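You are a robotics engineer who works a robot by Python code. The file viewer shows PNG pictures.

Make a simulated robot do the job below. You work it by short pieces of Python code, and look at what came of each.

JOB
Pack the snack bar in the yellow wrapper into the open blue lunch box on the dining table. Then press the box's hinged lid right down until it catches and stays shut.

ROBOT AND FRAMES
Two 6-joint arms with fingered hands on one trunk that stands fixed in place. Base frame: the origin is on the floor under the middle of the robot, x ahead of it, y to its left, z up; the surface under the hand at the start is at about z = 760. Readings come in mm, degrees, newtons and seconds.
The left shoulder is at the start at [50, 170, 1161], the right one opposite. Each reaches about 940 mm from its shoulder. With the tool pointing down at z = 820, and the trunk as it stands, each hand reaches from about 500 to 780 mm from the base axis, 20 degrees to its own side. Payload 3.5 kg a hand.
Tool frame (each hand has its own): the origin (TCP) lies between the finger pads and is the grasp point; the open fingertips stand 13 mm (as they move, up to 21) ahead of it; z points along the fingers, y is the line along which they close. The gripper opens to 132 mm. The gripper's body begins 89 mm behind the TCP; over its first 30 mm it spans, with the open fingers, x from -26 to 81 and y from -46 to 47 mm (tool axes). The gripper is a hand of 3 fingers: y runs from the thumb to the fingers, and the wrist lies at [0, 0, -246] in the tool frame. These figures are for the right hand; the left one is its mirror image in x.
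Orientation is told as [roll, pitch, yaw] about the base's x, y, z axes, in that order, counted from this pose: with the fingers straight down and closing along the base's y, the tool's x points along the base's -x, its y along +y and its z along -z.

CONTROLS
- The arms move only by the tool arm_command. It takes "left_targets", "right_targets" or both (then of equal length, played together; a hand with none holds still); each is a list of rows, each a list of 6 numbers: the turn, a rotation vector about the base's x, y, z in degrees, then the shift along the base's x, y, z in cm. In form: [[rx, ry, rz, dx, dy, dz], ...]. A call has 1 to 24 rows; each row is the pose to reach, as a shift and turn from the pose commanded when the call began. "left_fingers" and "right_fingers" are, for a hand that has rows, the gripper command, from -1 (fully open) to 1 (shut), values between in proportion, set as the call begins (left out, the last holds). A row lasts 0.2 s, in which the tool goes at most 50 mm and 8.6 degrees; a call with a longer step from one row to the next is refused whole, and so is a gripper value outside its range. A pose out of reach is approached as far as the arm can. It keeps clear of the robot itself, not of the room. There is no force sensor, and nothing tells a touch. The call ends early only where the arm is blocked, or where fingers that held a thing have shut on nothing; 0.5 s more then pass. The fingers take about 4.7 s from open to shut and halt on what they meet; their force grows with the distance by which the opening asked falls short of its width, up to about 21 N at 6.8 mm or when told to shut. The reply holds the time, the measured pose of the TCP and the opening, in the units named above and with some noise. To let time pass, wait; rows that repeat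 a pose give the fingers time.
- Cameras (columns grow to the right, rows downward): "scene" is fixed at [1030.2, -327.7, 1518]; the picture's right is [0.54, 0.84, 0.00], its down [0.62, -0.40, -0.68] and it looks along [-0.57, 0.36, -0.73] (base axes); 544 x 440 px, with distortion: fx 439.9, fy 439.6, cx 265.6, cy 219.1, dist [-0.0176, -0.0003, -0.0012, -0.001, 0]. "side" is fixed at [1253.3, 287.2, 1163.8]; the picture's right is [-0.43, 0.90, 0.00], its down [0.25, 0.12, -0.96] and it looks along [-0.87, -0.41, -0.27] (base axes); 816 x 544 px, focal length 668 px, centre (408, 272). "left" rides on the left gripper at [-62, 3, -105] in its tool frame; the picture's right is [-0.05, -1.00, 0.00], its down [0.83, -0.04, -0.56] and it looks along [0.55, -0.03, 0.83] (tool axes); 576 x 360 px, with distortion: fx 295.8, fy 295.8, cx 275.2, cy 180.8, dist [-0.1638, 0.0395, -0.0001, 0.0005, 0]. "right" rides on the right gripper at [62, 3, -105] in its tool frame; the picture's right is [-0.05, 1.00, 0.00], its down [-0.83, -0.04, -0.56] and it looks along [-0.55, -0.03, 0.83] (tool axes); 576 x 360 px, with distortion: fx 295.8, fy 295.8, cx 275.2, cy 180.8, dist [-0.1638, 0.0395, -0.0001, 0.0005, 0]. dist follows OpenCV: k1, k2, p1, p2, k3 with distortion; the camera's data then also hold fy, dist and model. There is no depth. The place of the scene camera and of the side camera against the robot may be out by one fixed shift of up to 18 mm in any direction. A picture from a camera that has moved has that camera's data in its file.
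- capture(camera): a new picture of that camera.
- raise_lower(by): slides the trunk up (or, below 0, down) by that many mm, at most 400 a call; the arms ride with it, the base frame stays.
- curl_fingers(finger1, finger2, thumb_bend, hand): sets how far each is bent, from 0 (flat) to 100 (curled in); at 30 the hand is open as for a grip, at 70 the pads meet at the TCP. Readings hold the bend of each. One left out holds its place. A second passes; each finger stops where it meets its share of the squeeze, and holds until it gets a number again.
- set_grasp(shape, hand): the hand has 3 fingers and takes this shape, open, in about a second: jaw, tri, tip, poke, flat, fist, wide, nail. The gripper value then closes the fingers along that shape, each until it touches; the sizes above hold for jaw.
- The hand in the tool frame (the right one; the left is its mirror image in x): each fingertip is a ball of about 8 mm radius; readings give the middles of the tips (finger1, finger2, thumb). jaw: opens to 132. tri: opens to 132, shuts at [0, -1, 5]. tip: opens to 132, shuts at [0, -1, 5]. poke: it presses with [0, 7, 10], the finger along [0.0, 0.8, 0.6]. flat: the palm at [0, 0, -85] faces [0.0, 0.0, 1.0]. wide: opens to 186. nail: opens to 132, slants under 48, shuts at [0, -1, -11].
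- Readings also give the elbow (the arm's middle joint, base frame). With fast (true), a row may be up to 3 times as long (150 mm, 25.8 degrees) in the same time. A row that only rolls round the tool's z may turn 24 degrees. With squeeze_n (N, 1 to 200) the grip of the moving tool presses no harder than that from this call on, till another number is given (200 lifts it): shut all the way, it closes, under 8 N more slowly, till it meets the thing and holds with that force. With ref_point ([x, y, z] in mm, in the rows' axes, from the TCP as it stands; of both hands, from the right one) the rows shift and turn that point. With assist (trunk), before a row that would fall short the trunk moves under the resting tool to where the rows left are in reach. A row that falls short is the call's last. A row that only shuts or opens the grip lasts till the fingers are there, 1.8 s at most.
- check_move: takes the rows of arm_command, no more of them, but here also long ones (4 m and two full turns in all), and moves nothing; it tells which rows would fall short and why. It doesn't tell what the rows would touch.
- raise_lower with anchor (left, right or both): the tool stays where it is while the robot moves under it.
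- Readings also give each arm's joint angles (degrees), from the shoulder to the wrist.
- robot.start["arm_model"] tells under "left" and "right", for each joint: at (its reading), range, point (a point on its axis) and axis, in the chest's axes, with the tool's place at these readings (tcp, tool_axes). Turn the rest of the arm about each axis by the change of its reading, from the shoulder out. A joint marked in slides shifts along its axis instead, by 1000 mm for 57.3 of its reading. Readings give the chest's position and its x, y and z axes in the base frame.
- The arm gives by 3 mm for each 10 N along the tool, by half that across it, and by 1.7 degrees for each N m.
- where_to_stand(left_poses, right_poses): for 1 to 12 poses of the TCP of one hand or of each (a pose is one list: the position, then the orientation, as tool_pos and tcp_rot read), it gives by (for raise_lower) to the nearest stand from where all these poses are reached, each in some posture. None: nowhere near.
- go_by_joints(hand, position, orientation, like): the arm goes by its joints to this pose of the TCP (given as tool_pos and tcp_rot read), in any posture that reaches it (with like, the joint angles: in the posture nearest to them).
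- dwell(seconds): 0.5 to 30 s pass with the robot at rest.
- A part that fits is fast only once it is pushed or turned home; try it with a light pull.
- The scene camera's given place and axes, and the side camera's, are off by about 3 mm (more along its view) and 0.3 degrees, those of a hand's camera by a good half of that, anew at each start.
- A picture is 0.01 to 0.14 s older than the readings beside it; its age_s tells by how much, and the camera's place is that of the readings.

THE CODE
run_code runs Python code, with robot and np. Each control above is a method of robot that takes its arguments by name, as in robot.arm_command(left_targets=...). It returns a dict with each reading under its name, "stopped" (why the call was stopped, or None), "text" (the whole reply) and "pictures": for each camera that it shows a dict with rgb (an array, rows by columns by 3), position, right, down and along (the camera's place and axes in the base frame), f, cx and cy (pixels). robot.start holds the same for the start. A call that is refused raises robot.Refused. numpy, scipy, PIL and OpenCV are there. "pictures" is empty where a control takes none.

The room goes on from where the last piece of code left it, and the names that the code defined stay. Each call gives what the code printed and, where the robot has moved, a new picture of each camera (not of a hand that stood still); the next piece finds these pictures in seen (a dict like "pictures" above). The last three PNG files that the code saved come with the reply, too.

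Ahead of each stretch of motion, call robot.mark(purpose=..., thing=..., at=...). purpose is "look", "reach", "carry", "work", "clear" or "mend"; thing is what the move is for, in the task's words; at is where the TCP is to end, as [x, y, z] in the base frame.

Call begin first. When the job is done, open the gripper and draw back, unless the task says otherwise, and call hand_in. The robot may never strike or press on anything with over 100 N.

Request:
begin()

```text
The code runs in /workdir/runs/start0.
clock: 0.0
left_tool_pos: [659.1, 213.3, 1073.2]
left_tcp_rot: [0.1, -0.1, 0.0]
left_width: 132.1
left_shape: jaw
left_bend: [30.0, 30.0, 30.0]
left_fingertips: [[-12.5, 73.8, 4.3], [12.3, 74.1, 4.4], [0.4, -74.8, 4.1]]
left_joint angles: [4.1, 104.5, 0.0, 12.0, 0.0, -104.5, 85.9]
left_elbow: [564.7, 206.6, 1295.0]
right_tool_pos: [502.3, -245.1, 1131.9]
right_tcp_rot: [-0.1, -0.3, -0.1]
right_width: 131.7
right_shape: jaw
right_bend: [30.0, 30.0, 30.0]
right_fingertips: [[12.4, 73.9, 4.6], [-11.1, 74.0, 5.5], [0.3, -74.7, 3.3]]
right_joint angles: [9.5, 115.5, 0.0, 4.9, 0.0, -115.2, -99.5]
right_elbow: [412.4, -233.4, 1337.3]
trunk travel left (down, up): [-646.0, 64.0]
chest position: [0.1, -0.1, 1160.5]
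chest axes: [[1.0, 0.0, -0.0002], [0.0, 1.0, 0.0], [0.0002, 0.0, 1.0]]
at 0 s; pictures: scene, right, left, side
```

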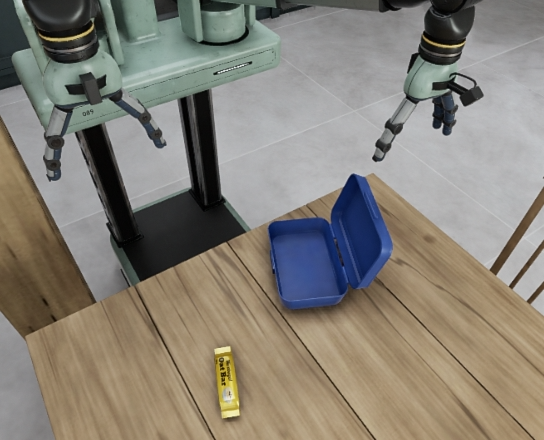

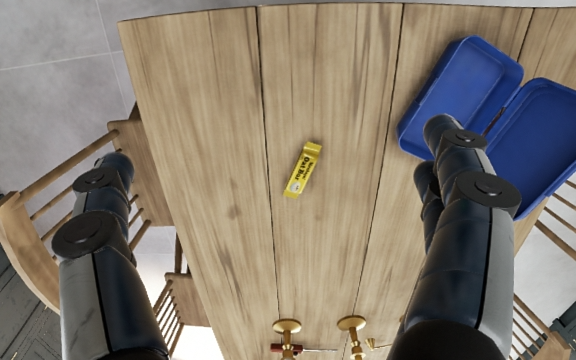

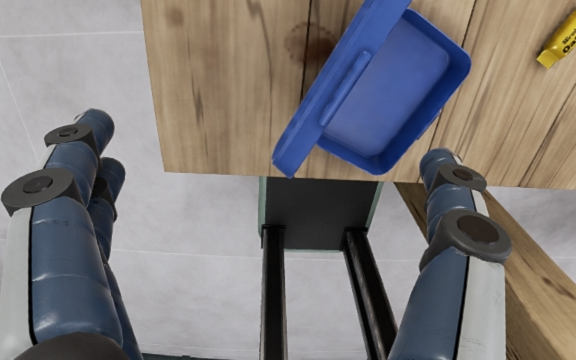

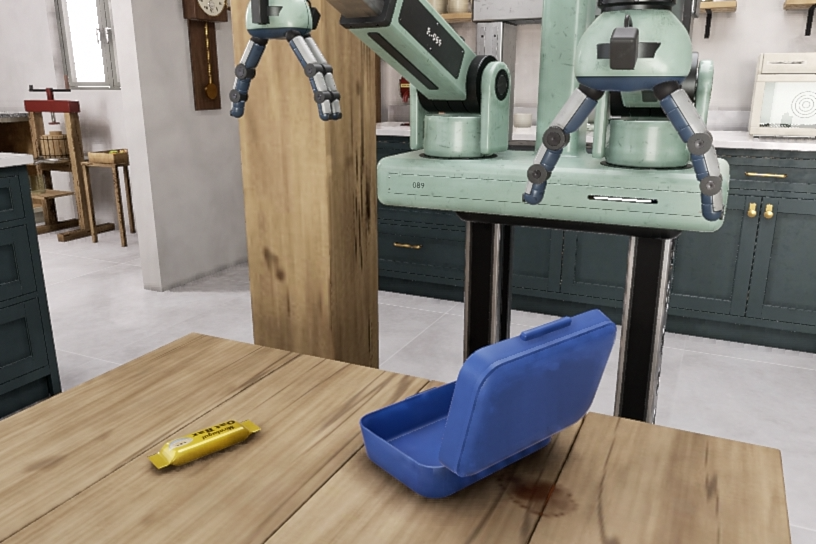

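```python
import numpy as np, cv2, json
from PIL import Image
S=robot.start
print(S.keys())
for k,p in S['pictures'].items():
    print(k,{a:(b if a!='rgb' else b.shape) for a,b in p.items()})
print(json.dumps(S['arm_model'],default=str))
def crop(p,box,s,name):
    im=Image.fromarray(p['rgb']).crop(box); im=im.resize((im.width*s,im.height*s),Image.BICUBIC); im.save(name)
P=S['pictures']
crop(P['scene'],(250,160,410,320),6,'a.png')
crop(P['side'],(340,290,640,520),4,'b.png')
crop(P['left'],(250,0,576,200),4,'c.png')
```

```text
dict_keys(['stopped', 'text', 'clock', 'left_tool_pos', 'left_tcp_rot', 'left_width', 'left_shape', 'left_bend', 'left_fingertips', 'left_joint angles', 'left_elbow', 'right_tool_pos', 'right_tcp_rot', 'right_width', 'right_shape', 'right_bend', 'right_fingertips', 'right_joint angles', 'right_elbow', 'trunk travel left (down, up)', 'chest position', 'chest axes', 'pictures', 'arm_model'])
scene {'position': array([1030.2, -327.7, 1518. ]), 'right': array([0.5373, 0.8434, 0.    ]), 'down': array([ 0.6199, -0.395 , -0.678 ]), 'along': array([-0.5718,  0.3643, -0.735 ]), 'f': 439.9, 'cx': 265.6, 'cy': 219.1, 'fy': 439.6, 'dist': array([-0.0176, -0.0003, -0.0012, -0.001 ,  0.    ]), 'model': 'radial', 'age_s': 0.047, 'rgb': (440, 544, 3)}
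right {'position': array([ 440.7, -241.8, 1236.7]), 'right': array([ 5.320e-02,  9.985e-01, -3.000e-04]), 'down': array([ 0.8278, -0.0439,  0.5593]), 'along': array([ 0.5584, -0.03  , -0.829 ]), 'f': 295.8, 'cx': 275.2, 'cy': 180.8, 'fy': 295.8, 'dist': array([-1.638e-01,  3.950e-02, -1.000e-04,  5.000e-04,  0.000e+00]), 'model': 'radial', 'age_s': 0.05, 'rgb': (360, 576, 3)}
left {'position': array([ 720.4,  217.9, 1176.6]), 'right': array([ 0.0508, -0.9988, -0.0014]), 'down': array([-0.83  , -0.043 ,  0.5561]), 'along': array([-0.5555, -0.027 , -0.8311]), 'f': 295.8, 'cx': 275.2, 'cy': 180.8, 'fy': 295.8, 'dist': array([-1.638e-01,  3.950e-02, -1.000e-04,  5.000e-04,  0.000e+00]), 'model': 'radial', 'age_s': 0.034, 'rgb': (360, 576, 3)}
side {'position': array([1253.3,  287.2, 1163.8]), 'right': array([-0.4292,  0.9032,  0.    ]), 'down': array([ 0.2468,  0.1173, -0.962 ]), 'along': array([-0.8689, -0.4128, -0.2732]), 'f': 668.4, 'cx': 408.0, 'cy': 272.0, 'age_s': 0.044, 'rgb': (544, 816, 3)}
{"left": {"at": [4.13, 104.49, 0.01, 12.04, 0.0, -104.49, 85.87], "range": [[-107.0, 107.0], [38.0, 138.0], [0.0, 0.0], [0.0, 16.0], [-164.0, 164.0], [-115.0, 115.0], [-172.0, 172.0]], "point": [[49.8, 170.0, -129.3], [49.8, 170.0, 0.7], [339.5, 190.9, 75.8], [561.7, 207.0, 133.5], [561.7, 207.0, 133.5], [658.3, 214.0, 158.5], [658.3, 214.0, 93.5]], "axis": [[-0.0002, 0.0, 1.0], [0.072, -0.9974, 0.0], [0.0, 0.0, 0.0], [0.9656, 0.0697, 0.2505], [-0.9656, -0.0697, -0.2505], [0.072, -0.9974, 0.0], [-0.0002, 0.0, 1.0]], "slides": [false, false, false, true, false, false, false], "tcp": [658.3, 214.0, -87.8], "tool_axes": [[-1.0, 0.0, -0.0002], [0.0, 1.0, 0.0], [0.0002, 0.0, -1.0]]}, "right": {"at": [9.46, 115.48, 0.0, 4.92, 0.0, -115.17, -99.46], "range": [[-107.0, 107.0], [38.0, 138.0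], [0.0, 0.0], [0.0, 16.0], [-164.0, 164.0], [-115.0, 115.0], [-172.0, 172.0]], "point": [[49.8, -170.0, -129.3], [49.8, -170.0, 0.7], [316.9, -214.5, 129.8], [411.2, -230.2, 175.4], [411.2, -230.2, 175.4], [500.2, -245.0, 218.4], [500.6, -245.1, 153.4]], "axis": [[0.0002, 0.0, -1.0], [-0.1644, -0.9864, 0.0], [0.0, 0.0, 0.0], [0.8904, -0.1484, 0.4303], [0.8904, -0.1484, 0.4303], [-0.1644, -0.9864, 0.0], [0.0055, -0.001, -1.0]], "slides": [false, false, false, true, false, false, false], "tcp": [501.6, -245.3, -27.9], "tool_axes": [[-1.0, 0.0, -0.0055], [0.0, 1.0, -0.001], [0.0055, -0.001, -1.0]]}}
at 0 s; pictures: a.png, b.png, c.png
```

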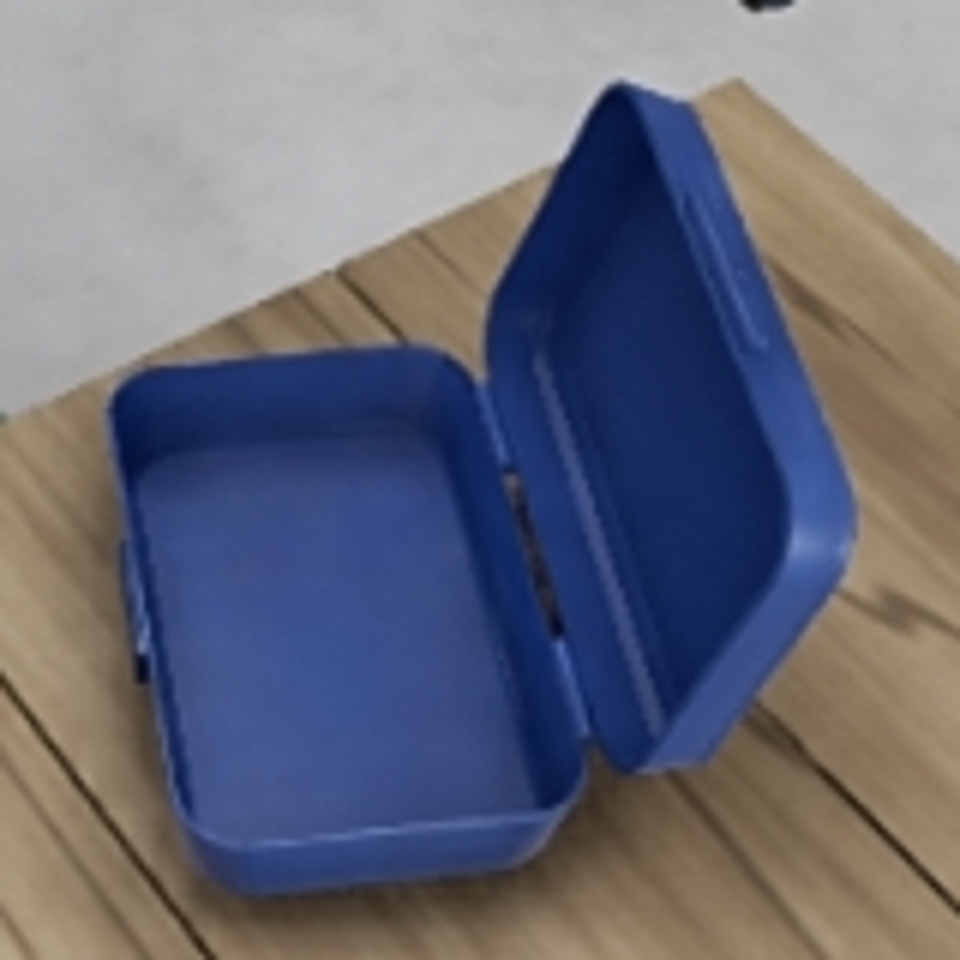

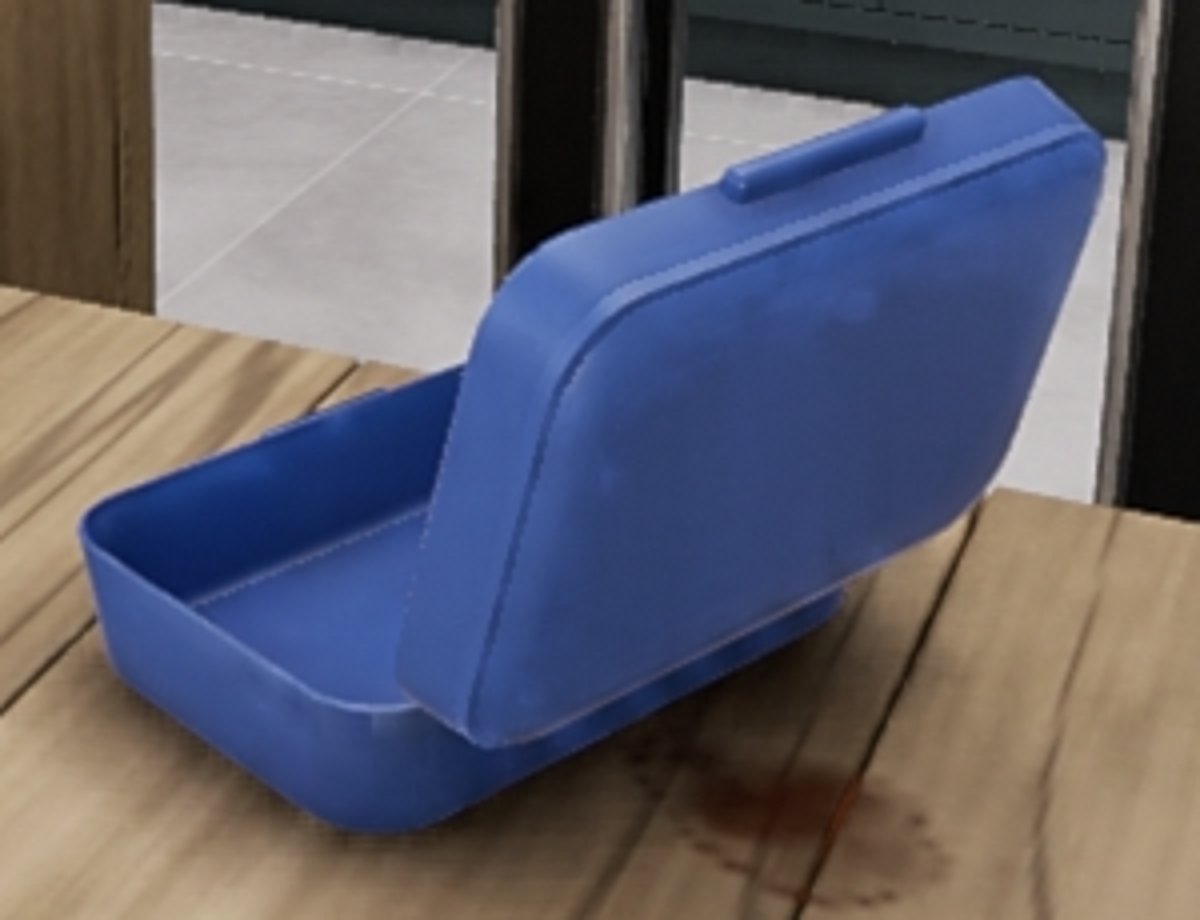

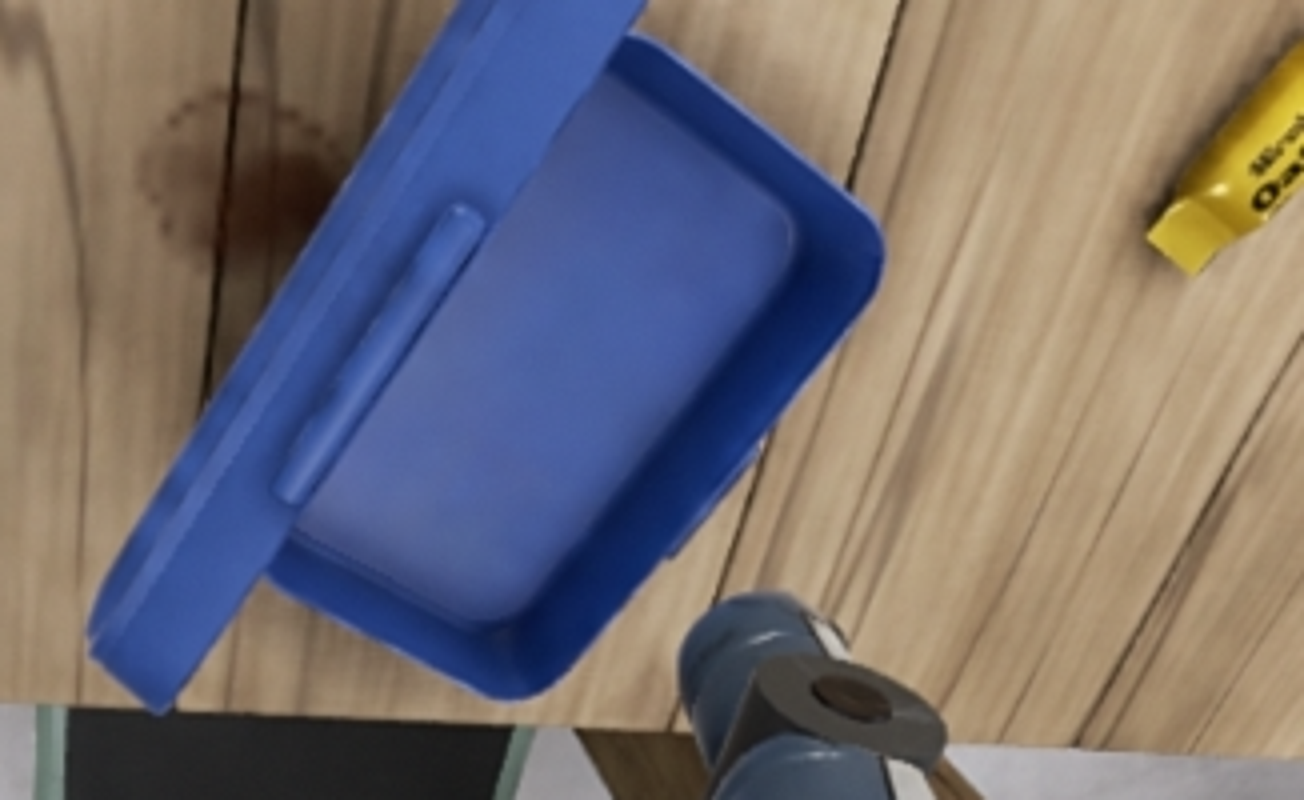

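```python
def Kd(p):
    K=np.array([[p['f'],0,p['cx']],[0,p.get('fy',p['f']),p['cy']],[0,0,1.]])
    d=np.array(p.get('dist',np.zeros(5)),float)
    return K,d
def Rm(p): return np.array([p['right'],p['down'],p['along']],float)
def ray(p,uv):
    K,d=Kd(p)
    n=cv2.undistortPointsIter(np.array([[uv]],float),K,d,None,None,(3,100,1e-10))[0,0]
    v=Rm(p).T@np.array([n[0],n[1],1]); return np.array(p['position'],float),v/np.linalg.norm(v)
def proj(p,X,sh=0):
    K,d=Kd(p); X=np.atleast_2d(X).astype(float)
    Y=(X-np.array(p['position'])-sh)@Rm(p).T
    return cv2.projectPoints(Y,np.zeros(3),np.zeros(3),K,d)[0][:,0]
def onz(p,uv,z,sh=0):
    o,v=ray(p,uv); o=o+sh; return o+v*(z-o[2])/v[2]
def tri(obs):
    A=np.zeros((3,3));b=np.zeros(3);rs=[]
    for p,uv in obs:
        o,v=ray(p,uv);M=np.eye(3)-np.outer(v,v);A+=M;b+=M@o;rs.append((o,M))
    X=np.linalg.solve(A,b);return X,[round(np.linalg.norm(M@(X-o)),1) for o,M in rs]
np.set_printoptions(precision=1,suppress=True)
crop(P['scene'],(190,335,270,430),10,'a.png')
crop(P['side'],(135,400,275,490),8,'b.png')
crop(P['right'],(260,20,576,230),4,'c.png')
```

```text
at 0 s; pictures: a.png, b.png, c.png
```

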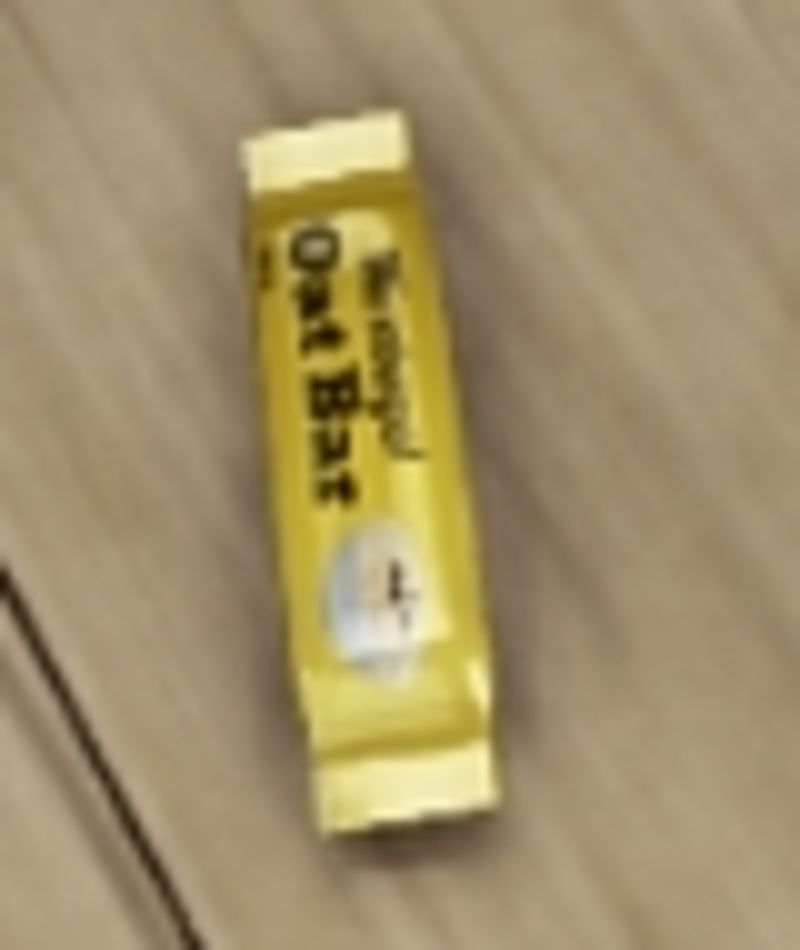

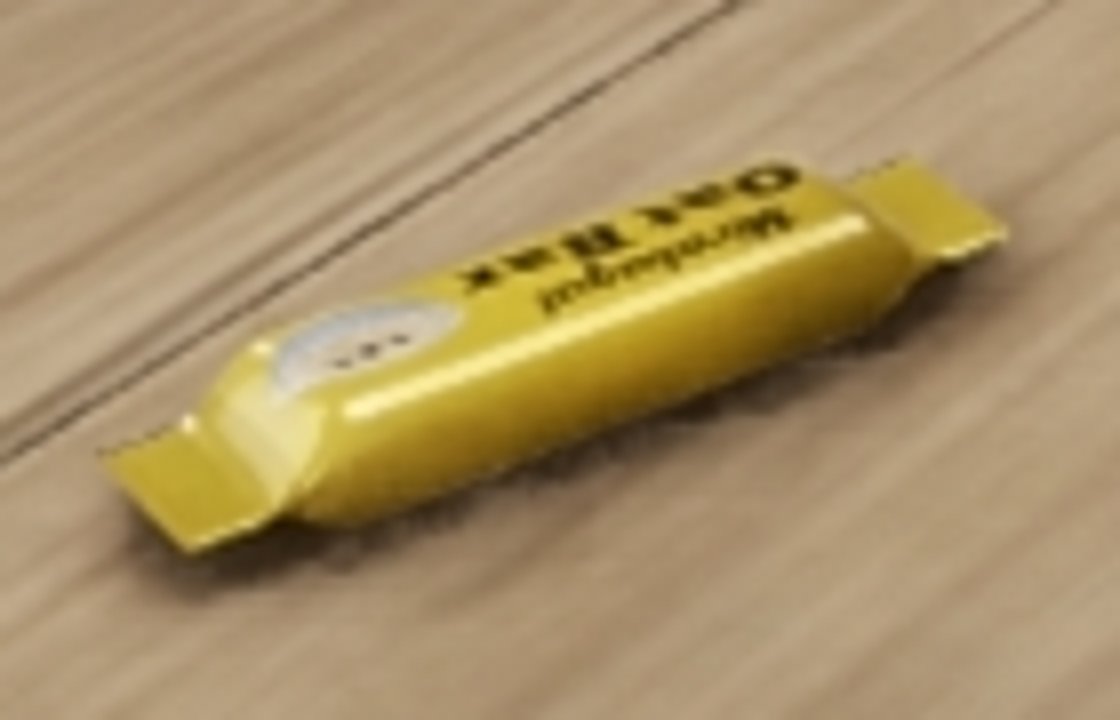

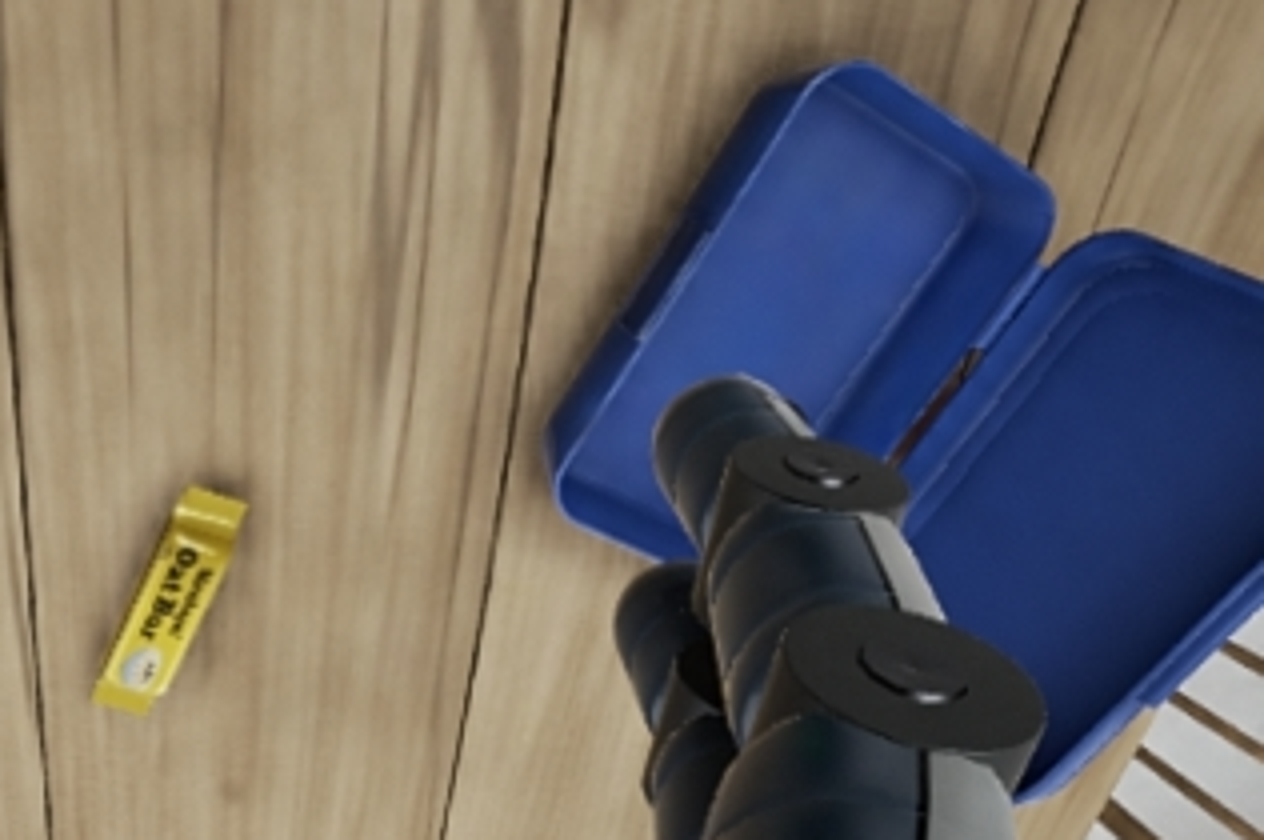

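```python
from scipy.optimize import least_squares
def c(box,s,uv): return (box[0]+uv[0]/s-0.5,box[1]+uv[1]/s-0.5)
sb=lambda *uv:('scene',c((190,335),10,uv)); db=lambda *uv:('side',c((135,400),8,uv))
rr=lambda *uv:('right',c((260,20),4,uv)); ll=lambda *uv:('left',c((250,0),4,uv))
sx=lambda *uv:('scene',c((250,160),6,uv)); dx=lambda *uv:('side',c((340,290),4,uv))
pts={'A':[sb(243,140),db(912,157),rr(190,486),ll(1195,277)],
'B':[sb(403,110),db(1008,237),rr(248,503),ll(1145,238)],
'C':[sb(498,805),db(190,553),rr(148,715)],
'D':[sb(322,838),db(100,458),rr(93,700)],
'logo':[sb(395,585),db(370,350),rr(150,668)],
'O':[sb(315,255),db(765,180),rr(185,558),ll(1268,198)],
'tab1':[dx(735,178),ll(465,210),sx(757,345)],
'tab2':[dx(915,115),ll(288,495),sx(688,197)],
'gap1':[sx(510,472),rr(975,350)],
'cat1':[rr(708,232),ll(672,556),sx(125,540)],
'cat2':[rr(636,338),ll(760,452),sx(143,652)],
'tc1':[('scene',(372.5,172.5)),('left',(164,171)),('side',(780,449))],
'tc2':[('scene',(26,336)),('right',(118,21)),('side',(192,333))]}
names=list(pts)
X0=np.array([tri([(P[k],uv) for k,uv in pts[n]])[0] for n in names])
def res(x):
    sh={'scene':x[:3]+x[3:6],'side':x[:3]+x[6:9],'left':0,'right':0};X=x[9:].reshape(-1,3);r=[]
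    for n,Y in zip(names,X):
        for k,uv in pts[n]: r+=list(proj(P[k],Y,sh[k])[0]-uv)
    return np.r_[r,x[3:9]/4,x[:3]/15]
sol=least_squares(res,np.r_[np.zeros(9),X0.ravel()],loss='soft_l1')
x=sol.x;SH={'scene':x[:3]+x[3:6],'side':x[:3]+x[6:9],'left':np.zeros(3),'right':np.zeros(3)}
print(SH);W=dict(zip(names,x[9:].reshape(-1,3)))
for n in names:print(n,W[n])
print(sol.fun)
```

```text
{'scene': array([9.2, 9.3, 6.4]), 'side': array([ 6.2, 12.1,  1.6]), 'left': array([0., 0., 0.]), 'right': array([0., 0., 0.])}
A [ 671.9 -197.8  765.2]
B [ 682.7 -170.8  763.6]
C [ 800.8 -217.7  764.3]
D [ 789.9 -245.2  765.5]
logo [ 765.3 -217.2  776.6]
O [ 702.5 -199.9  775.7]
tab1 [685.4 145.8 938.8]
tab2 [623.  173.3 938.4]
gap1 [605.5 132.1 801.8]
cat1 [555.    1.7 799.5]
cat2 [597.5 -19.3 798.4]
tc1 [449.7 393.5 755.3]
tc2 [ 454.2 -488.4  755.1]
[-0.  -0.2  0.1  0.   0.2 -2.3  0.6 -0.9 -0.4  0.5  0.5 -0.1  0.6 -2.2
  0.8 -0.8  0.3 -0.  -0.5 -0.2  0.3 -1.1  0.3 -0.2 -0.5 -0.1  0.2 -0.7
  0.   1.1  0.2 -0.3  0.3 -0.3 -0.7 -0.4  0.1  0.1  0.7 -2.2  0.5 -1.2
  0.1  0.4  0.3 -0.   0.1 -1.1 -0.6  0.4 -0.1  0.1  0.4 -1.7 -0.5  0.9
  0.7  0.1  2.2 -2.   1.1 -1.2 -0.1  0.3  2.4 -2.2  0.9 -1.8 -0.5  0.1
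  0.3 -0.8  1.3 -0.2  0.3  0.   0.6  0.7 -1.   0.2  0.9 -0.1  0.4 -0.3
  0.7 -0.3  0.4 -0.6  0.5  0.7  0.3]
at 0 s; pictures: none, as the robot has not moved
```

```python
from scipy.spatial.transform import Rotation as Ro
cams=['scene','side','left','right']
def adj(p,t,r):
    q=dict(p);R=Ro.from_rotvec(np.radians(r)).as_matrix()
    q['position']=np.array(p['position'])+t
    for a in('right','down','along'):q[a]=R@np.array(p[a])
    return q
def mk(x,PP=P):
    return {k:adj(PP[k],x[3+6*i:6+6*i]+(x[:3] if i<2 else 0),x[6+6*i:9+6*i]) for i,k in enumerate(cams) if k in PP}
def res(x):
    Q=mk(x);X=x[27:].reshape(-1,3);r=[]
    for n,Y in zip(names,X):
        for k,uv in pts[n]: r+=list((proj(Q[k],Y)[0]-uv)/0.5)
    pr=np.r_[[12]*3,[3]*3,[.3]*3,[3]*3,[.3]*3,[1.7]*3,[.2]*3,[1.7]*3,[.2]*3]
    return np.r_[r,x[:27]/pr]
sol=least_squares(res,np.r_[np.zeros(27),X0.ravel()],loss='soft_l1',f_scale=2)
xc=sol.x;Q=mk(xc);print(xc[:3]);print(np.round(xc[3:27].reshape(4,6),2).tolist())
W=dict(zip(names,xc[27:].reshape(-1,3)))
for n in names:print(n,W[n])
print(sol.fun)
zr=(W['cat1'][2]+W['cat2'][2]+W['gap1'][2])/3
rim={'front':[sx(112,440),sx(165,760),rr(790,108),rr(575,440),ll(850,320),ll(580,665),dx(130,490),dx(440,373)],
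'near':[sx(170,364),sx(390,346),rr(900,78),rr(1020,165),ll(300,600),ll(460,688)],
'far':[sx(280,843),sx(520,815),ll(690,65),ll(840,185),rr(600,532),dx(120,563),dx(290,678)],
'back':[sx(503,480),sx(548,625),rr(960,355),rr(900,440)]}
th=np.radians(-24.5);U=np.array([np.cos(th),np.sin(th),0]);V=np.array([-np.sin(th),np.cos(th),0])
for n,l in rim.items():
    for k,uv in l:
        X=onz(Q[k],uv,zr);print(n,k,X,round(X@U,1),round(X@V,1))
```

```text
[8.  7.2 2.2]
[[1.02, 1.39, 1.87, 0.2, -0.09, 0.05], [-0.53, -0.94, -1.71, 0.11, -0.1, -0.4], [1.12, -1.06, -1.79, 0.06, -0.18, 0.2], [-1.3, 0.9, 1.73, 0.12, 0.12, 0.11]]
A [ 674.5 -196.   764.9]
B [ 685.3 -169.2  763.2]
C [ 802.  -216.1  763.6]
D [ 790.9 -243.6  764.5]
logo [ 766.1 -215.6  775.4]
O [ 705.1 -198.1  775.6]
tab1 [687.6 145.  937.3]
tab2 [625.2 172.4 936.6]
gap1 [604.1 136.6 799.6]
cat1 [556.4   2.6 798.5]
cat2 [599.1 -18.6 798. ]
tc1 [450.8 394.1 752.2]
tc2 [ 452.7 -487.7  751.2]
[ 0.9 -0.2 -0.6 -0.2 -0.3 -0.3 -0.3  0.1  0.1  1.4  0.5 -0.4  0.1 -0.2
  0.   0.1  0.5 -0.5 -0.3 -0.  -0.4 -0.4  0.3 -0.9 -0.4  0.2 -0.4  0.
 -0.2  1.6  1.4 -0.2 -0.5  0.7 -0.5 -0.5 -0.7 -0.1  0.7 -0.4 -0.3 -0.5
  0.8  0.3  0.7  0.1  0.1 -0.  -1.4  0.3 -0.7  0.1  0.5 -1.3 -0.   0.
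  0.   0.   0.3  0.2 -0.1  0.4 -0.3  0.7  1.  -0.3  0.2 -0.7 -1.1  0.2
  0.1  0.2  0.6 -0.1  0.4 -0.2 -0.2 -0.3 -0.3  0.5  0.4  0.4  0.7  0.6
  0.2  0.3  0.5  0.6  0.7 -0.3  0.2 -0.2 -0.3 -0.6  0.4 -0.3 -1.3  0.7
 -0.6 -1.1  0.3 -0.9  1.  -0.8  0.5  1.   0.6  0.6  0.5]
front scene [514.4  24.5 798.7] 457.9 235.6
front scene [640.4 -35.7 798.7] 597.5 233.1
front right [508.9  26.  798.7] 452.3 234.7
front right [643.1 -38.1 798.7] 601.0 232.0
front left [647.8 -35.8 798.7] 604.4 236.1
front left [509.3  25.3 798.7] 453.0 234.2
front side [650.4 -36.5 798.7] 607.0 236.5
front side [540.8  15.5 798.7] 485.6 238.4
near scene [494.4  63.  798.7] 423.7 262.4
near scene [530.8 137.9 798.7] 425.8 345.6
near right [496.7  68.7 798.7] 423.5 268.5
near right [527.4 131.  798.7] 425.6 337.9
near left [529.7 136.5 798.7] 425.4 343.9
near left [496.4  69.9 798.7] 422.7 269.5
far scene [686.5 -22.1 798.7] 633.8 264.6
far scene [719.4  49.3 798.7] 634.1 343.2
far left [717.6  42.3 798.7] 635.5 336.1
far left [689.7 -17.3 798.7] 634.8 270.2
far right [687.3 -18.8 798.7] 633.2 267.9
far side [688.3 -19.4 798.7] 634.4 267.8
far side [720.9  46.4 798.7] 636.7 341.2
back scene [605.2 132.8 798.7] 495.6 371.8
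back scene [664.5 105.3 798.7] 561.0 371.4
back right [606.7 130.6 798.7] 497.9 370.5
back right [645.9 114.2 798.7] 540.4 371.8
at 0 s; pictures: none, as the robot has not moved
```

```python
th=np.radians(-25.2);U=np.array([np.cos(th),np.sin(th),0]);V=np.array([-np.sin(th),np.cos(th),0]);Z=np.array([0,0,1.])
e={}
for n,l in rim.items():
    a=[onz(Q[k],uv,zr)@(V if n in('front','back') else U) for k,uv in l];e[n]=np.mean(a);print(n,np.array(a))
BC=U*(e['near']+e['far'])/2+V*(e['front']+e['back'])/2;BL=e['far']-e['near'];BW=e['back']-e['front'];print(BC,BL,BW)
def rrect(L,Wd,r):
    o=[]
    for i,(a,b) in enumerate([(1,1),(-1,1),(-1,-1),(1,-1)]):
        for t in np.linspace(0,90,8): 
            t=np.radians(t+90*i);o.append([a*(L/2-r)+r*np.cos(t),b*(Wd/2-r)+r*np.sin(t)])
    o=np.array(o+[o[0]]);return np.concatenate([np.linspace(o[i],o[i+1],6) for i in range(len(o)-1)])
HV=BW/2+2.5
def lidpt(u,r,h,ang,C=None):
    C=BC if C is None else C
    a=np.radians(ang);return C+U*u+V*(HV-r*np.cos(a)+h*np.sin(a))+Z*(zr+r*np.sin(a)+h*np.cos(a))
def overlay(q,box,s,name,ang=105,H=28,zt=753,C=None):
    C=BC if C is None else C
    im=np.array(Image.fromarray(q['rgb']).crop(box).resize(((box[2]-box[0])*s,(box[3]-box[1])*s),Image.BICUBIC))
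    o=rrect(BL,BW,24)
    cur=[(np.array([C+U*a+V*b+Z*zr for a,b in o]),(255,0,0)),(np.array([C+U*a+V*b+Z*zt for a,b in rrect(BL-12,BW-12,20)]),(255,255,0)),
     (np.array([lidpt(a,HV-b,0,ang,C) for a,b in o]),(0,255,0)),(np.array([lidpt(a,HV-b,H,ang,C) for a,b in rrect(BL-10,BW-10,20)]),(255,255,255))]
    for X,col in cur:
        uv=(proj(q,X)+0.5-np.array(box[:2]))*s
        cv2.polylines(im,[uv.astype(np.int32)],False,col,1,cv2.LINE_AA)
    Image.fromarray(im).save(name)
overlay(Q['scene'],(250,160,410,320),6,'a.png');overlay(Q['side'],(340,290,640,520),4,'b.png');overlay(Q['left'],(250,0,576,200),4,'c.png')
print(robot.where_to_stand(right_poses=[[738,-206,775,0,0,-22],[738,-206,860,0,0,-22],[605,50,778,0,0,-25],[605,50,860,0,0,-25]],left_poses=[[685,225,905,0,0,58],[590,17,830,0,0,58],[640,120,960,0,0,58]])['text'])
print(robot.check_move(right_targets=[[0,0,-22,23.6,3.9,-27],[0,0,-22,23.6,3.9,-35.7]])['text'])
```

```text
front [241.2 240.4 240.2 239.3 243.4 239.7 243.9 244.3]
near [420.5 421.5 420.1 421.4 421.1 419.4]
far [630.6 629.9 631.3 631.4 629.9 631.1 632.5]
back [377.8 378.2 376.5 378.4]
[607.6  56.3   0. ] 210.27263163349346 136.16742908887713
by: None
right hand would fall short: row 2 (row 2: joint 3 at its end (1 is at the shoulder); short by 11.0 mm and 0.0 degrees; the last pose is in reach with the trunk moved by -50.0 mm; with assist the robot looks for a place from which the rows are in reach)
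right fingertips at the last pose, as now bent (base frame): [[754.0, -133.0, 770.0], [777.0, -142.0, 771.0], [710.0, -276.0, 772.0]]
at 0 s; pictures: scene, side, a.png, b.png, c.png
```

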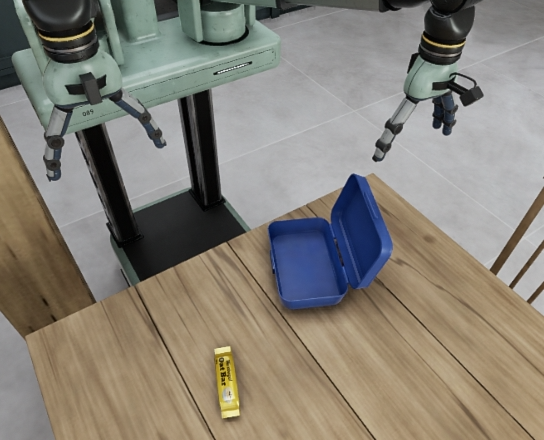

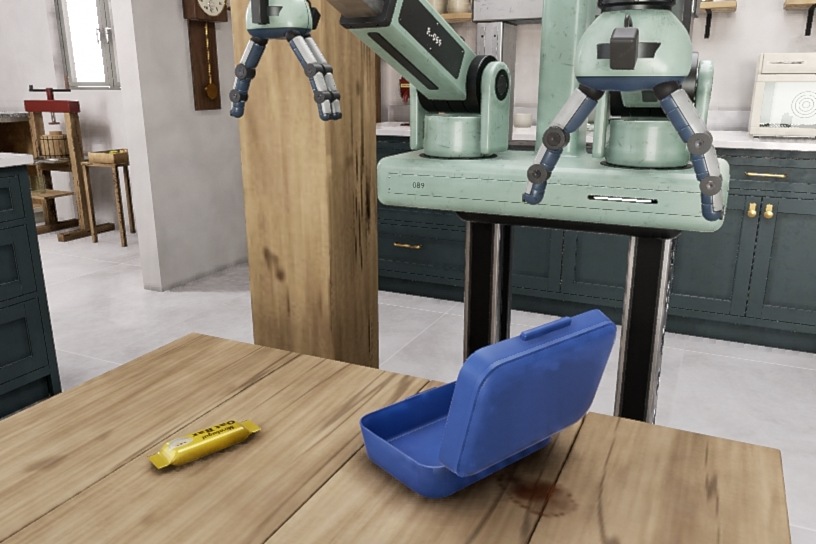

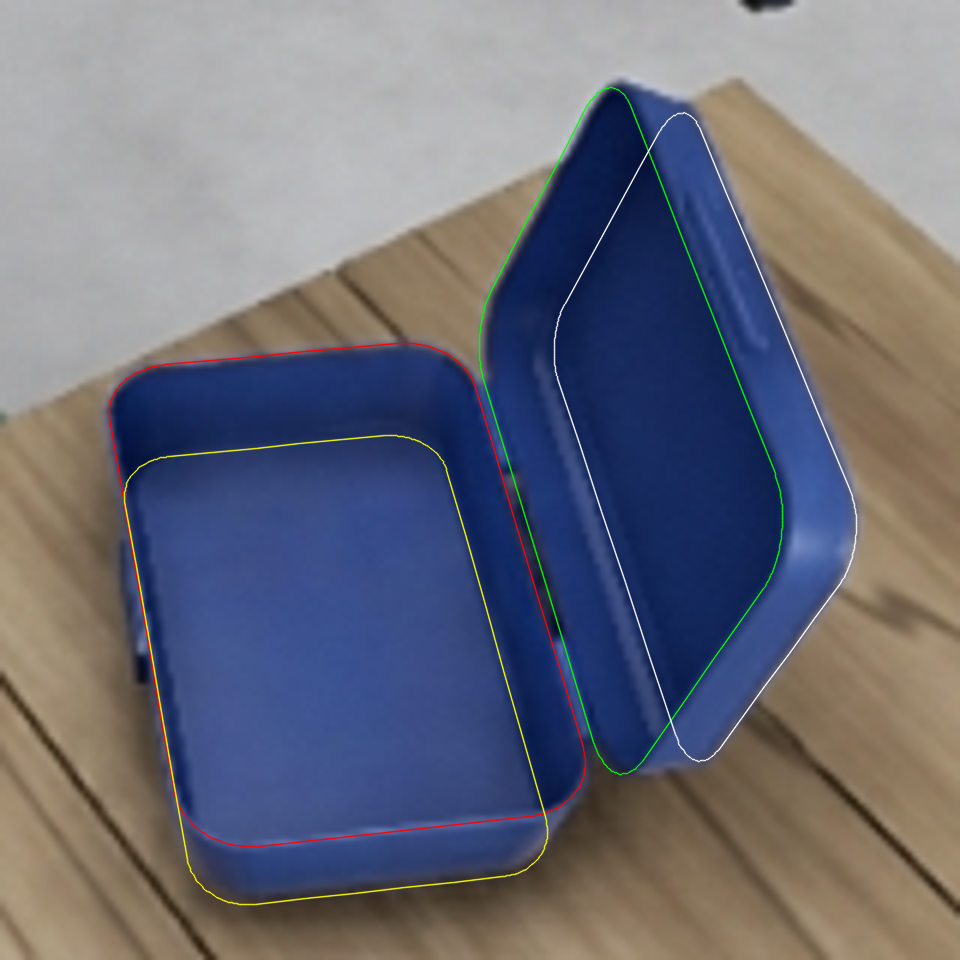

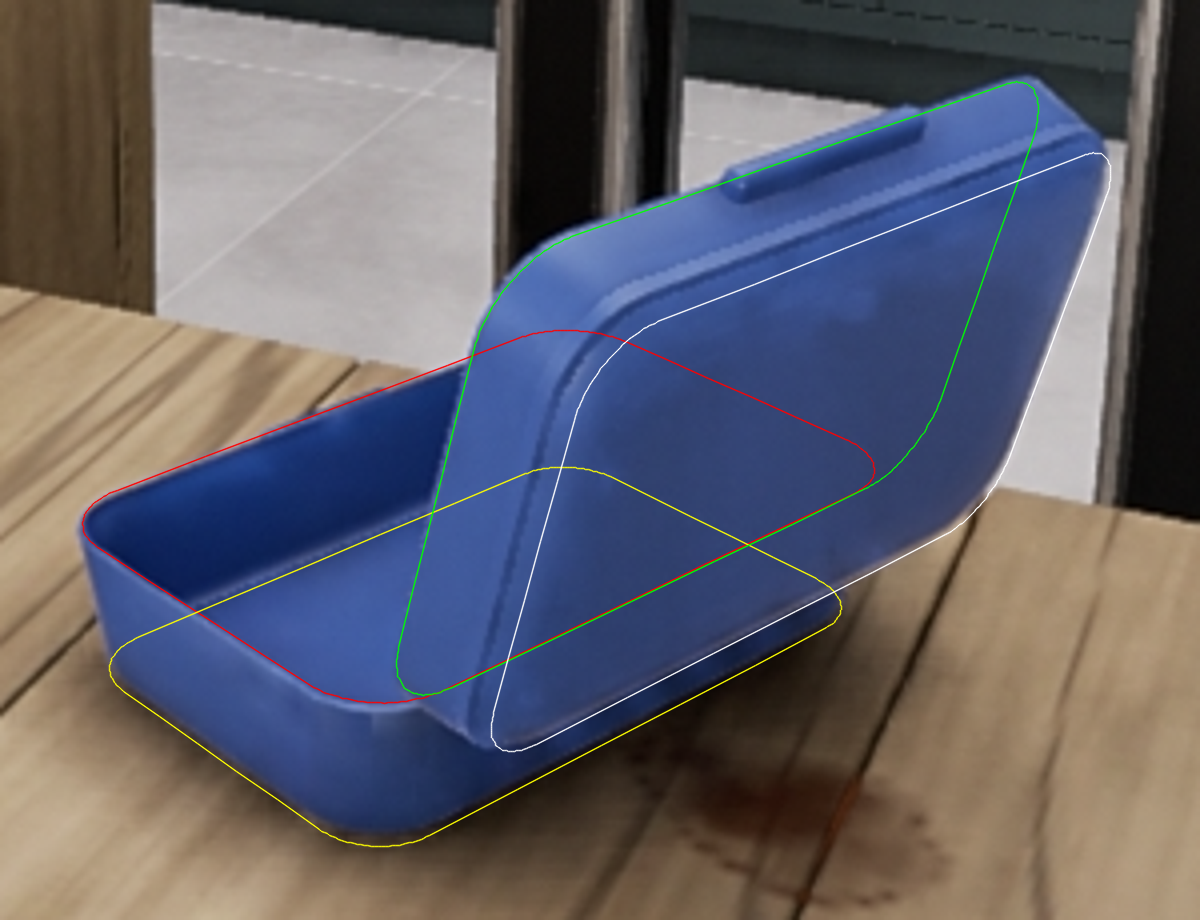

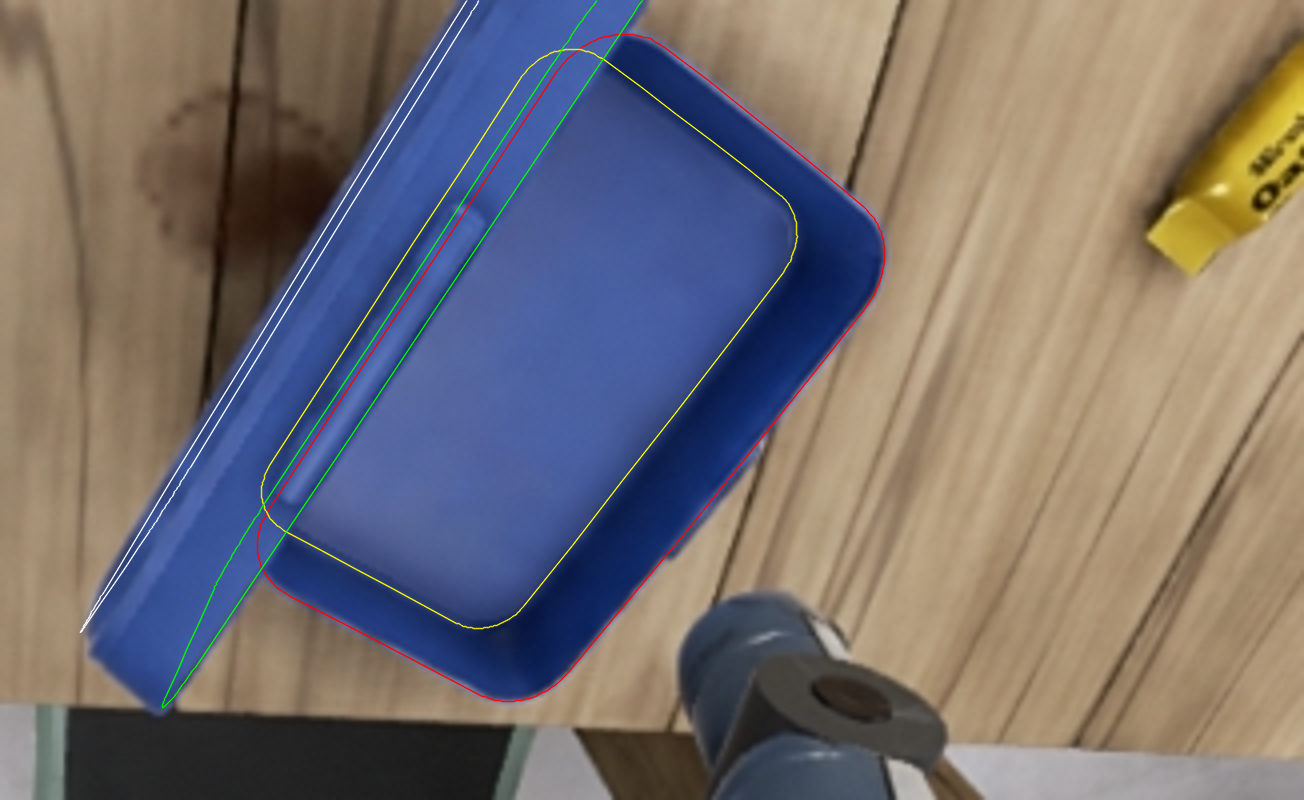

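```python
def Rof(rpy): return Ro.from_euler('xyz',rpy,degrees=True)
cur={'right':(np.array(S['right_tool_pos'],float),Rof(S['right_tcp_rot'])),'left':(np.array(S['left_tool_pos'],float),Rof(S['left_tcp_rot']))}
def rows(h,poses):
    p0,R0=cur[h]
    return [[float(a) for a in np.r_[(R*R0.inv()).as_rotvec(degrees=True),(np.array(p)-p0)/10]] for p,R in poses]
for pit in(-4,-6):
    r=robot.check_move(right_targets=rows('right',[([738,-206,850],Rof([0,pit,-22])),([738,-206,775],Rof([0,pit,-22])),([738,-206,850],Rof([0,pit,-22])),([605,50,860],Rof([0,pit,-25])),([605,50,778],Rof([0,pit,-25]))]));print(pit,r['text'])
for yaw in (45,55,64,-115):
    ps=[lidpt(0,115,70,105),lidpt(0,115,40,90),lidpt(0,115,40,45),lidpt(0,115,35,0)]
    r=robot.check_move(left_targets=rows('left',[(p,Rof([0,0,yaw])) for p in ps]));print(yaw,np.array(ps).tolist(),r['text'])
```

```text
-4 every row is in reach
right fingertips at the last pose, as now bent (base frame): [[625.0, 122.0, 773.0], [647.0, 112.0, 775.0], [573.0, -18.0, 775.0]]
-6 every row is in reach
right fingertips at the last pose, as now bent (base frame): [[625.0, 122.0, 772.0], [647.0, 112.0, 775.0], [573.0, -18.0, 775.0]]
45 [[679.1253129544837, 208.26710345737445, 891.6512661665163], [654.6945238238234, 156.3490337991282, 913.6871293004498], [615.0829953346355, 72.17025085550551, 908.2886803843646], [588.6987336312371, 16.100840666895152, 833.6871293004498]] every row is in reach
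left fingertips at the last pose, as now bent (base frame): [[544.0, 78.0, 828.0], [527.0, 61.0, 828.0], [641.0, -36.0, 829.0]]
55 [[679.1253129544837, 208.26710345737445, 891.6512661665163], [654.6945238238234, 156.3490337991282, 913.6871293004498], [615.0829953346355, 72.17025085550551, 908.2886803843646], [588.6987336312371, 16.100840666895152, 833.6871293004498]] every row is in reach
left fingertips at the last pose, as now bent (base frame): [[534.0, 69.0, 828.0], [521.0, 49.0, 828.0], [650.0, -26.0, 829.0]]
64 [[679.1253129544837, 208.26710345737445, 891.6512661665163], [654.6945238238234, 156.3490337991282, 913.6871293004498], [615.0829953346355, 72.17025085550551, 908.2886803843646], [588.6987336312371, 16.100840666895152, 833.6871293004498]] every row is in reach
left fingertips at the last pose, as now bent (base frame): [[527.0, 60.0, 828.0], [516.0, 38.0, 828.0], [656.0, -16.0, 829.0]]
-115 [[679.1253129544837, 208.26710345737445, 891.6512661665163], [654.6945238238234, 156.3490337991282, 913.6871293004498], [615.0829953346355, 72.17025085550551, 908.2886803843646], [588.6987336312371, 16.100840666895152, 833.6871293004498]] every row is in reach
left fingertips at the last pose, as now bent (base frame): [[650.0, -25.0, 828.0], [660.0, -4.0, 828.0], [520.0, 48.0, 829.0]]
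at 0 s; pictures: scene, side
```

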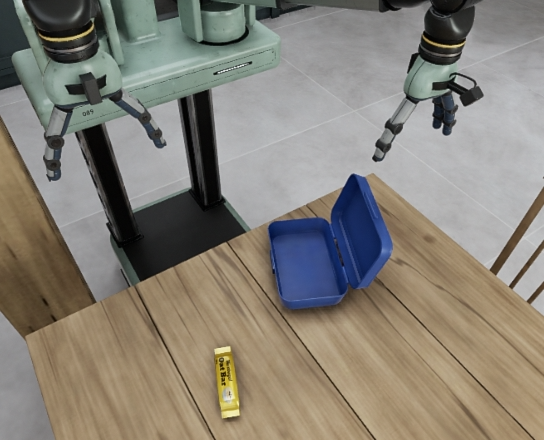

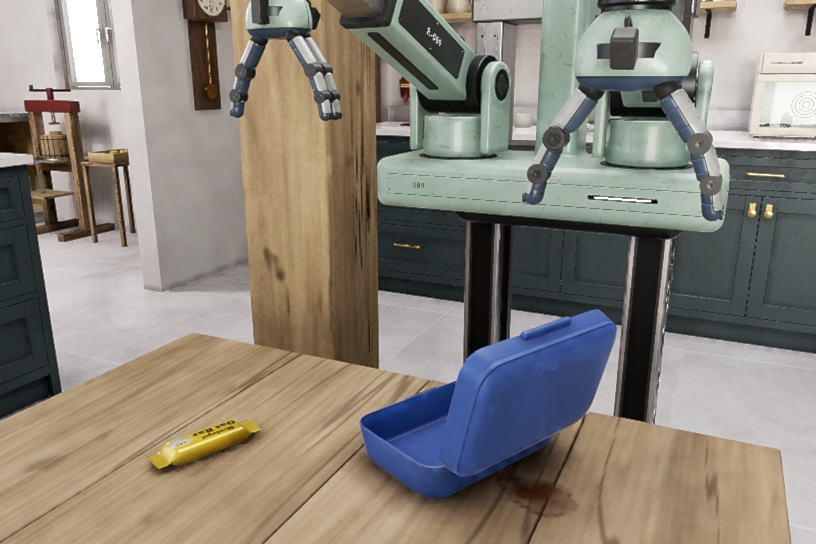

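```python
from scipy.interpolate import PchipInterpolator
def path(h,way,R1,n=None,step=40):
    p0,R0=cur[h];w=np.array([p0]+[np.array(a,float) for a in way])
    d=np.r_[0,np.cumsum(np.linalg.norm(np.diff(w,axis=0),axis=1))]
    f=PchipInterpolator(d,w);dd=np.linspace(0,d[-1],400);pp=f(dd);s=np.r_[0,np.cumsum(np.linalg.norm(np.diff(pp,axis=0),axis=1))]
    rv=(R1*R0.inv()).as_rotvec()
    if n is None:n=int(max(3,np.ceil(1.35*s[-1]/step),np.ceil(1.35*np.degrees(np.linalg.norm(rv))/7.5)))
    t=np.arange(1,n+1)/n;t=0.4*t+0.6*(3*t*t-2*t**3)
    return [(f(np.interp(a*s[-1],s,dd)),Ro.from_rotvec(rv*a)*R0) for a in t]
def go(left=None,right=None,**kw):
    a={}
    if left:a['left_targets']=rows('left',left)
    if right:a['right_targets']=rows('right',right)
    r=robot.arm_command(**a,**kw)
    for h,ps in(('left',left),('right',right)):
        if ps:
            cur[h]=(np.array(ps[-1][0],float),ps[-1][1])
            print(h,'cmd',cur[h][0],'at',r[h+'_tool_pos'],r[h+'_tcp_rot'],'w',r[h+'_width'],r[h+'_fingertips'])
    print('stopped',r['stopped'],'t',r['clock'],'chest',r['chest position']);return r
gv=lambda w:1-2*w/132
RG=Rof([0,-5,-22])
robot.mark(purpose='reach',thing='snack bar in the yellow wrapper',at=[736,-205,835])
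r=go(right=path('right',[[715,-208,905],[736,-205,835]],RG,step=46),right_fingers=gv(56))
```

```text
right cmd [ 736. -205.  835.] at [736.5, -205.2, 835.8] [0.1, -4.8, -21.8] w 55.4 [[12.8, 34.5, 5.3], [-12.5, 35.0, 4.8], [-0.4, -36.5, 4.5]]
stopped None t 3.5 chest [0.4, -0.1, 1160.5]
at 4 s; pictures: scene, right, side
```

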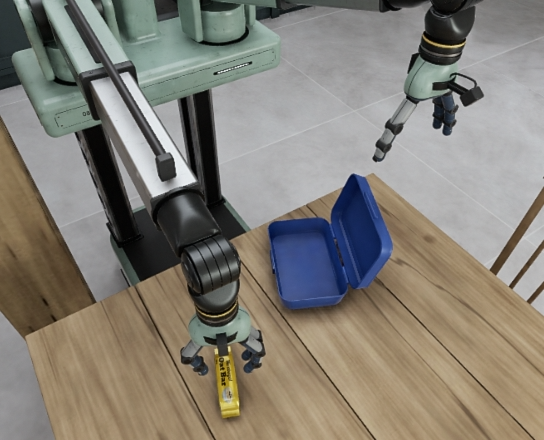

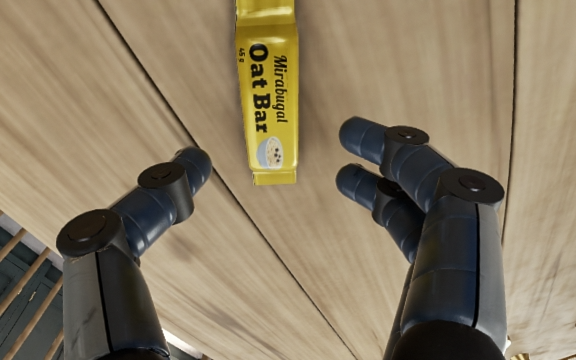

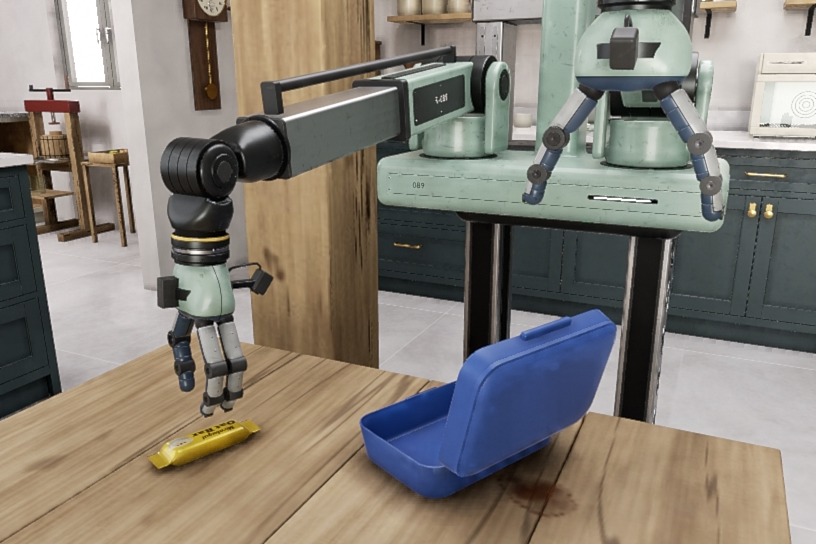

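```python
P1=dict(seen);r1=r
crop(P1['right'],(200,0,400,210),5,'a.png');crop(P1['side'],(135,340,275,490),7,'b.png')
q=adj(P1['right'],xc[21:24]*0,xc[24:27]*0)
for n in('C','D','logo','O'):print(n,(proj(q,W[n])[0]+.5-[200,0])*5)
T0=np.diag([-1.,1,-1])
def tips(r,h):
    R=Rof(r[h+'_tcp_rot']).as_matrix()@T0
    return np.array(r[h+'_tool_pos'])+np.array(r[h+'_fingertips'])@R.T
print(tips(r,'right'));print((proj(Q['side'],tips(r,'right'))+.5-[135,340])*7);print((proj(q,tips(r,'right'))+.5-[200,0])*5, proj(q,tips(r,'right')))
print(proj(Q['side'],tips(S,'left')),proj(Q['scene'],tips(S,'left')))
```

```text
C [505.1 897.5]
D [304.7 909.8]
logo [411.3 753. ]
O [325.6 249.7]
[[ 737.9 -168.6  829.5]
 [ 761.4 -177.5  832.1]
 [ 723.7 -239.4  831.3]]
[[655.8 400.3]
 [507.5 436.8]
 [371.3 272.8]]
[[814.3 642.5]
 [792.2 904.4]
 [-23.  826.9]] [[362.4 128. ]
 [357.9 180.4]
 [194.9 164.9]]
[[708.  202.9]
 [709.3 198.4]
 [532.3 188.5]] [[444.6 128.1]
 [434.  121.1]
 [375.9 152.7]]
at 4 s; pictures: a.png, b.png
```

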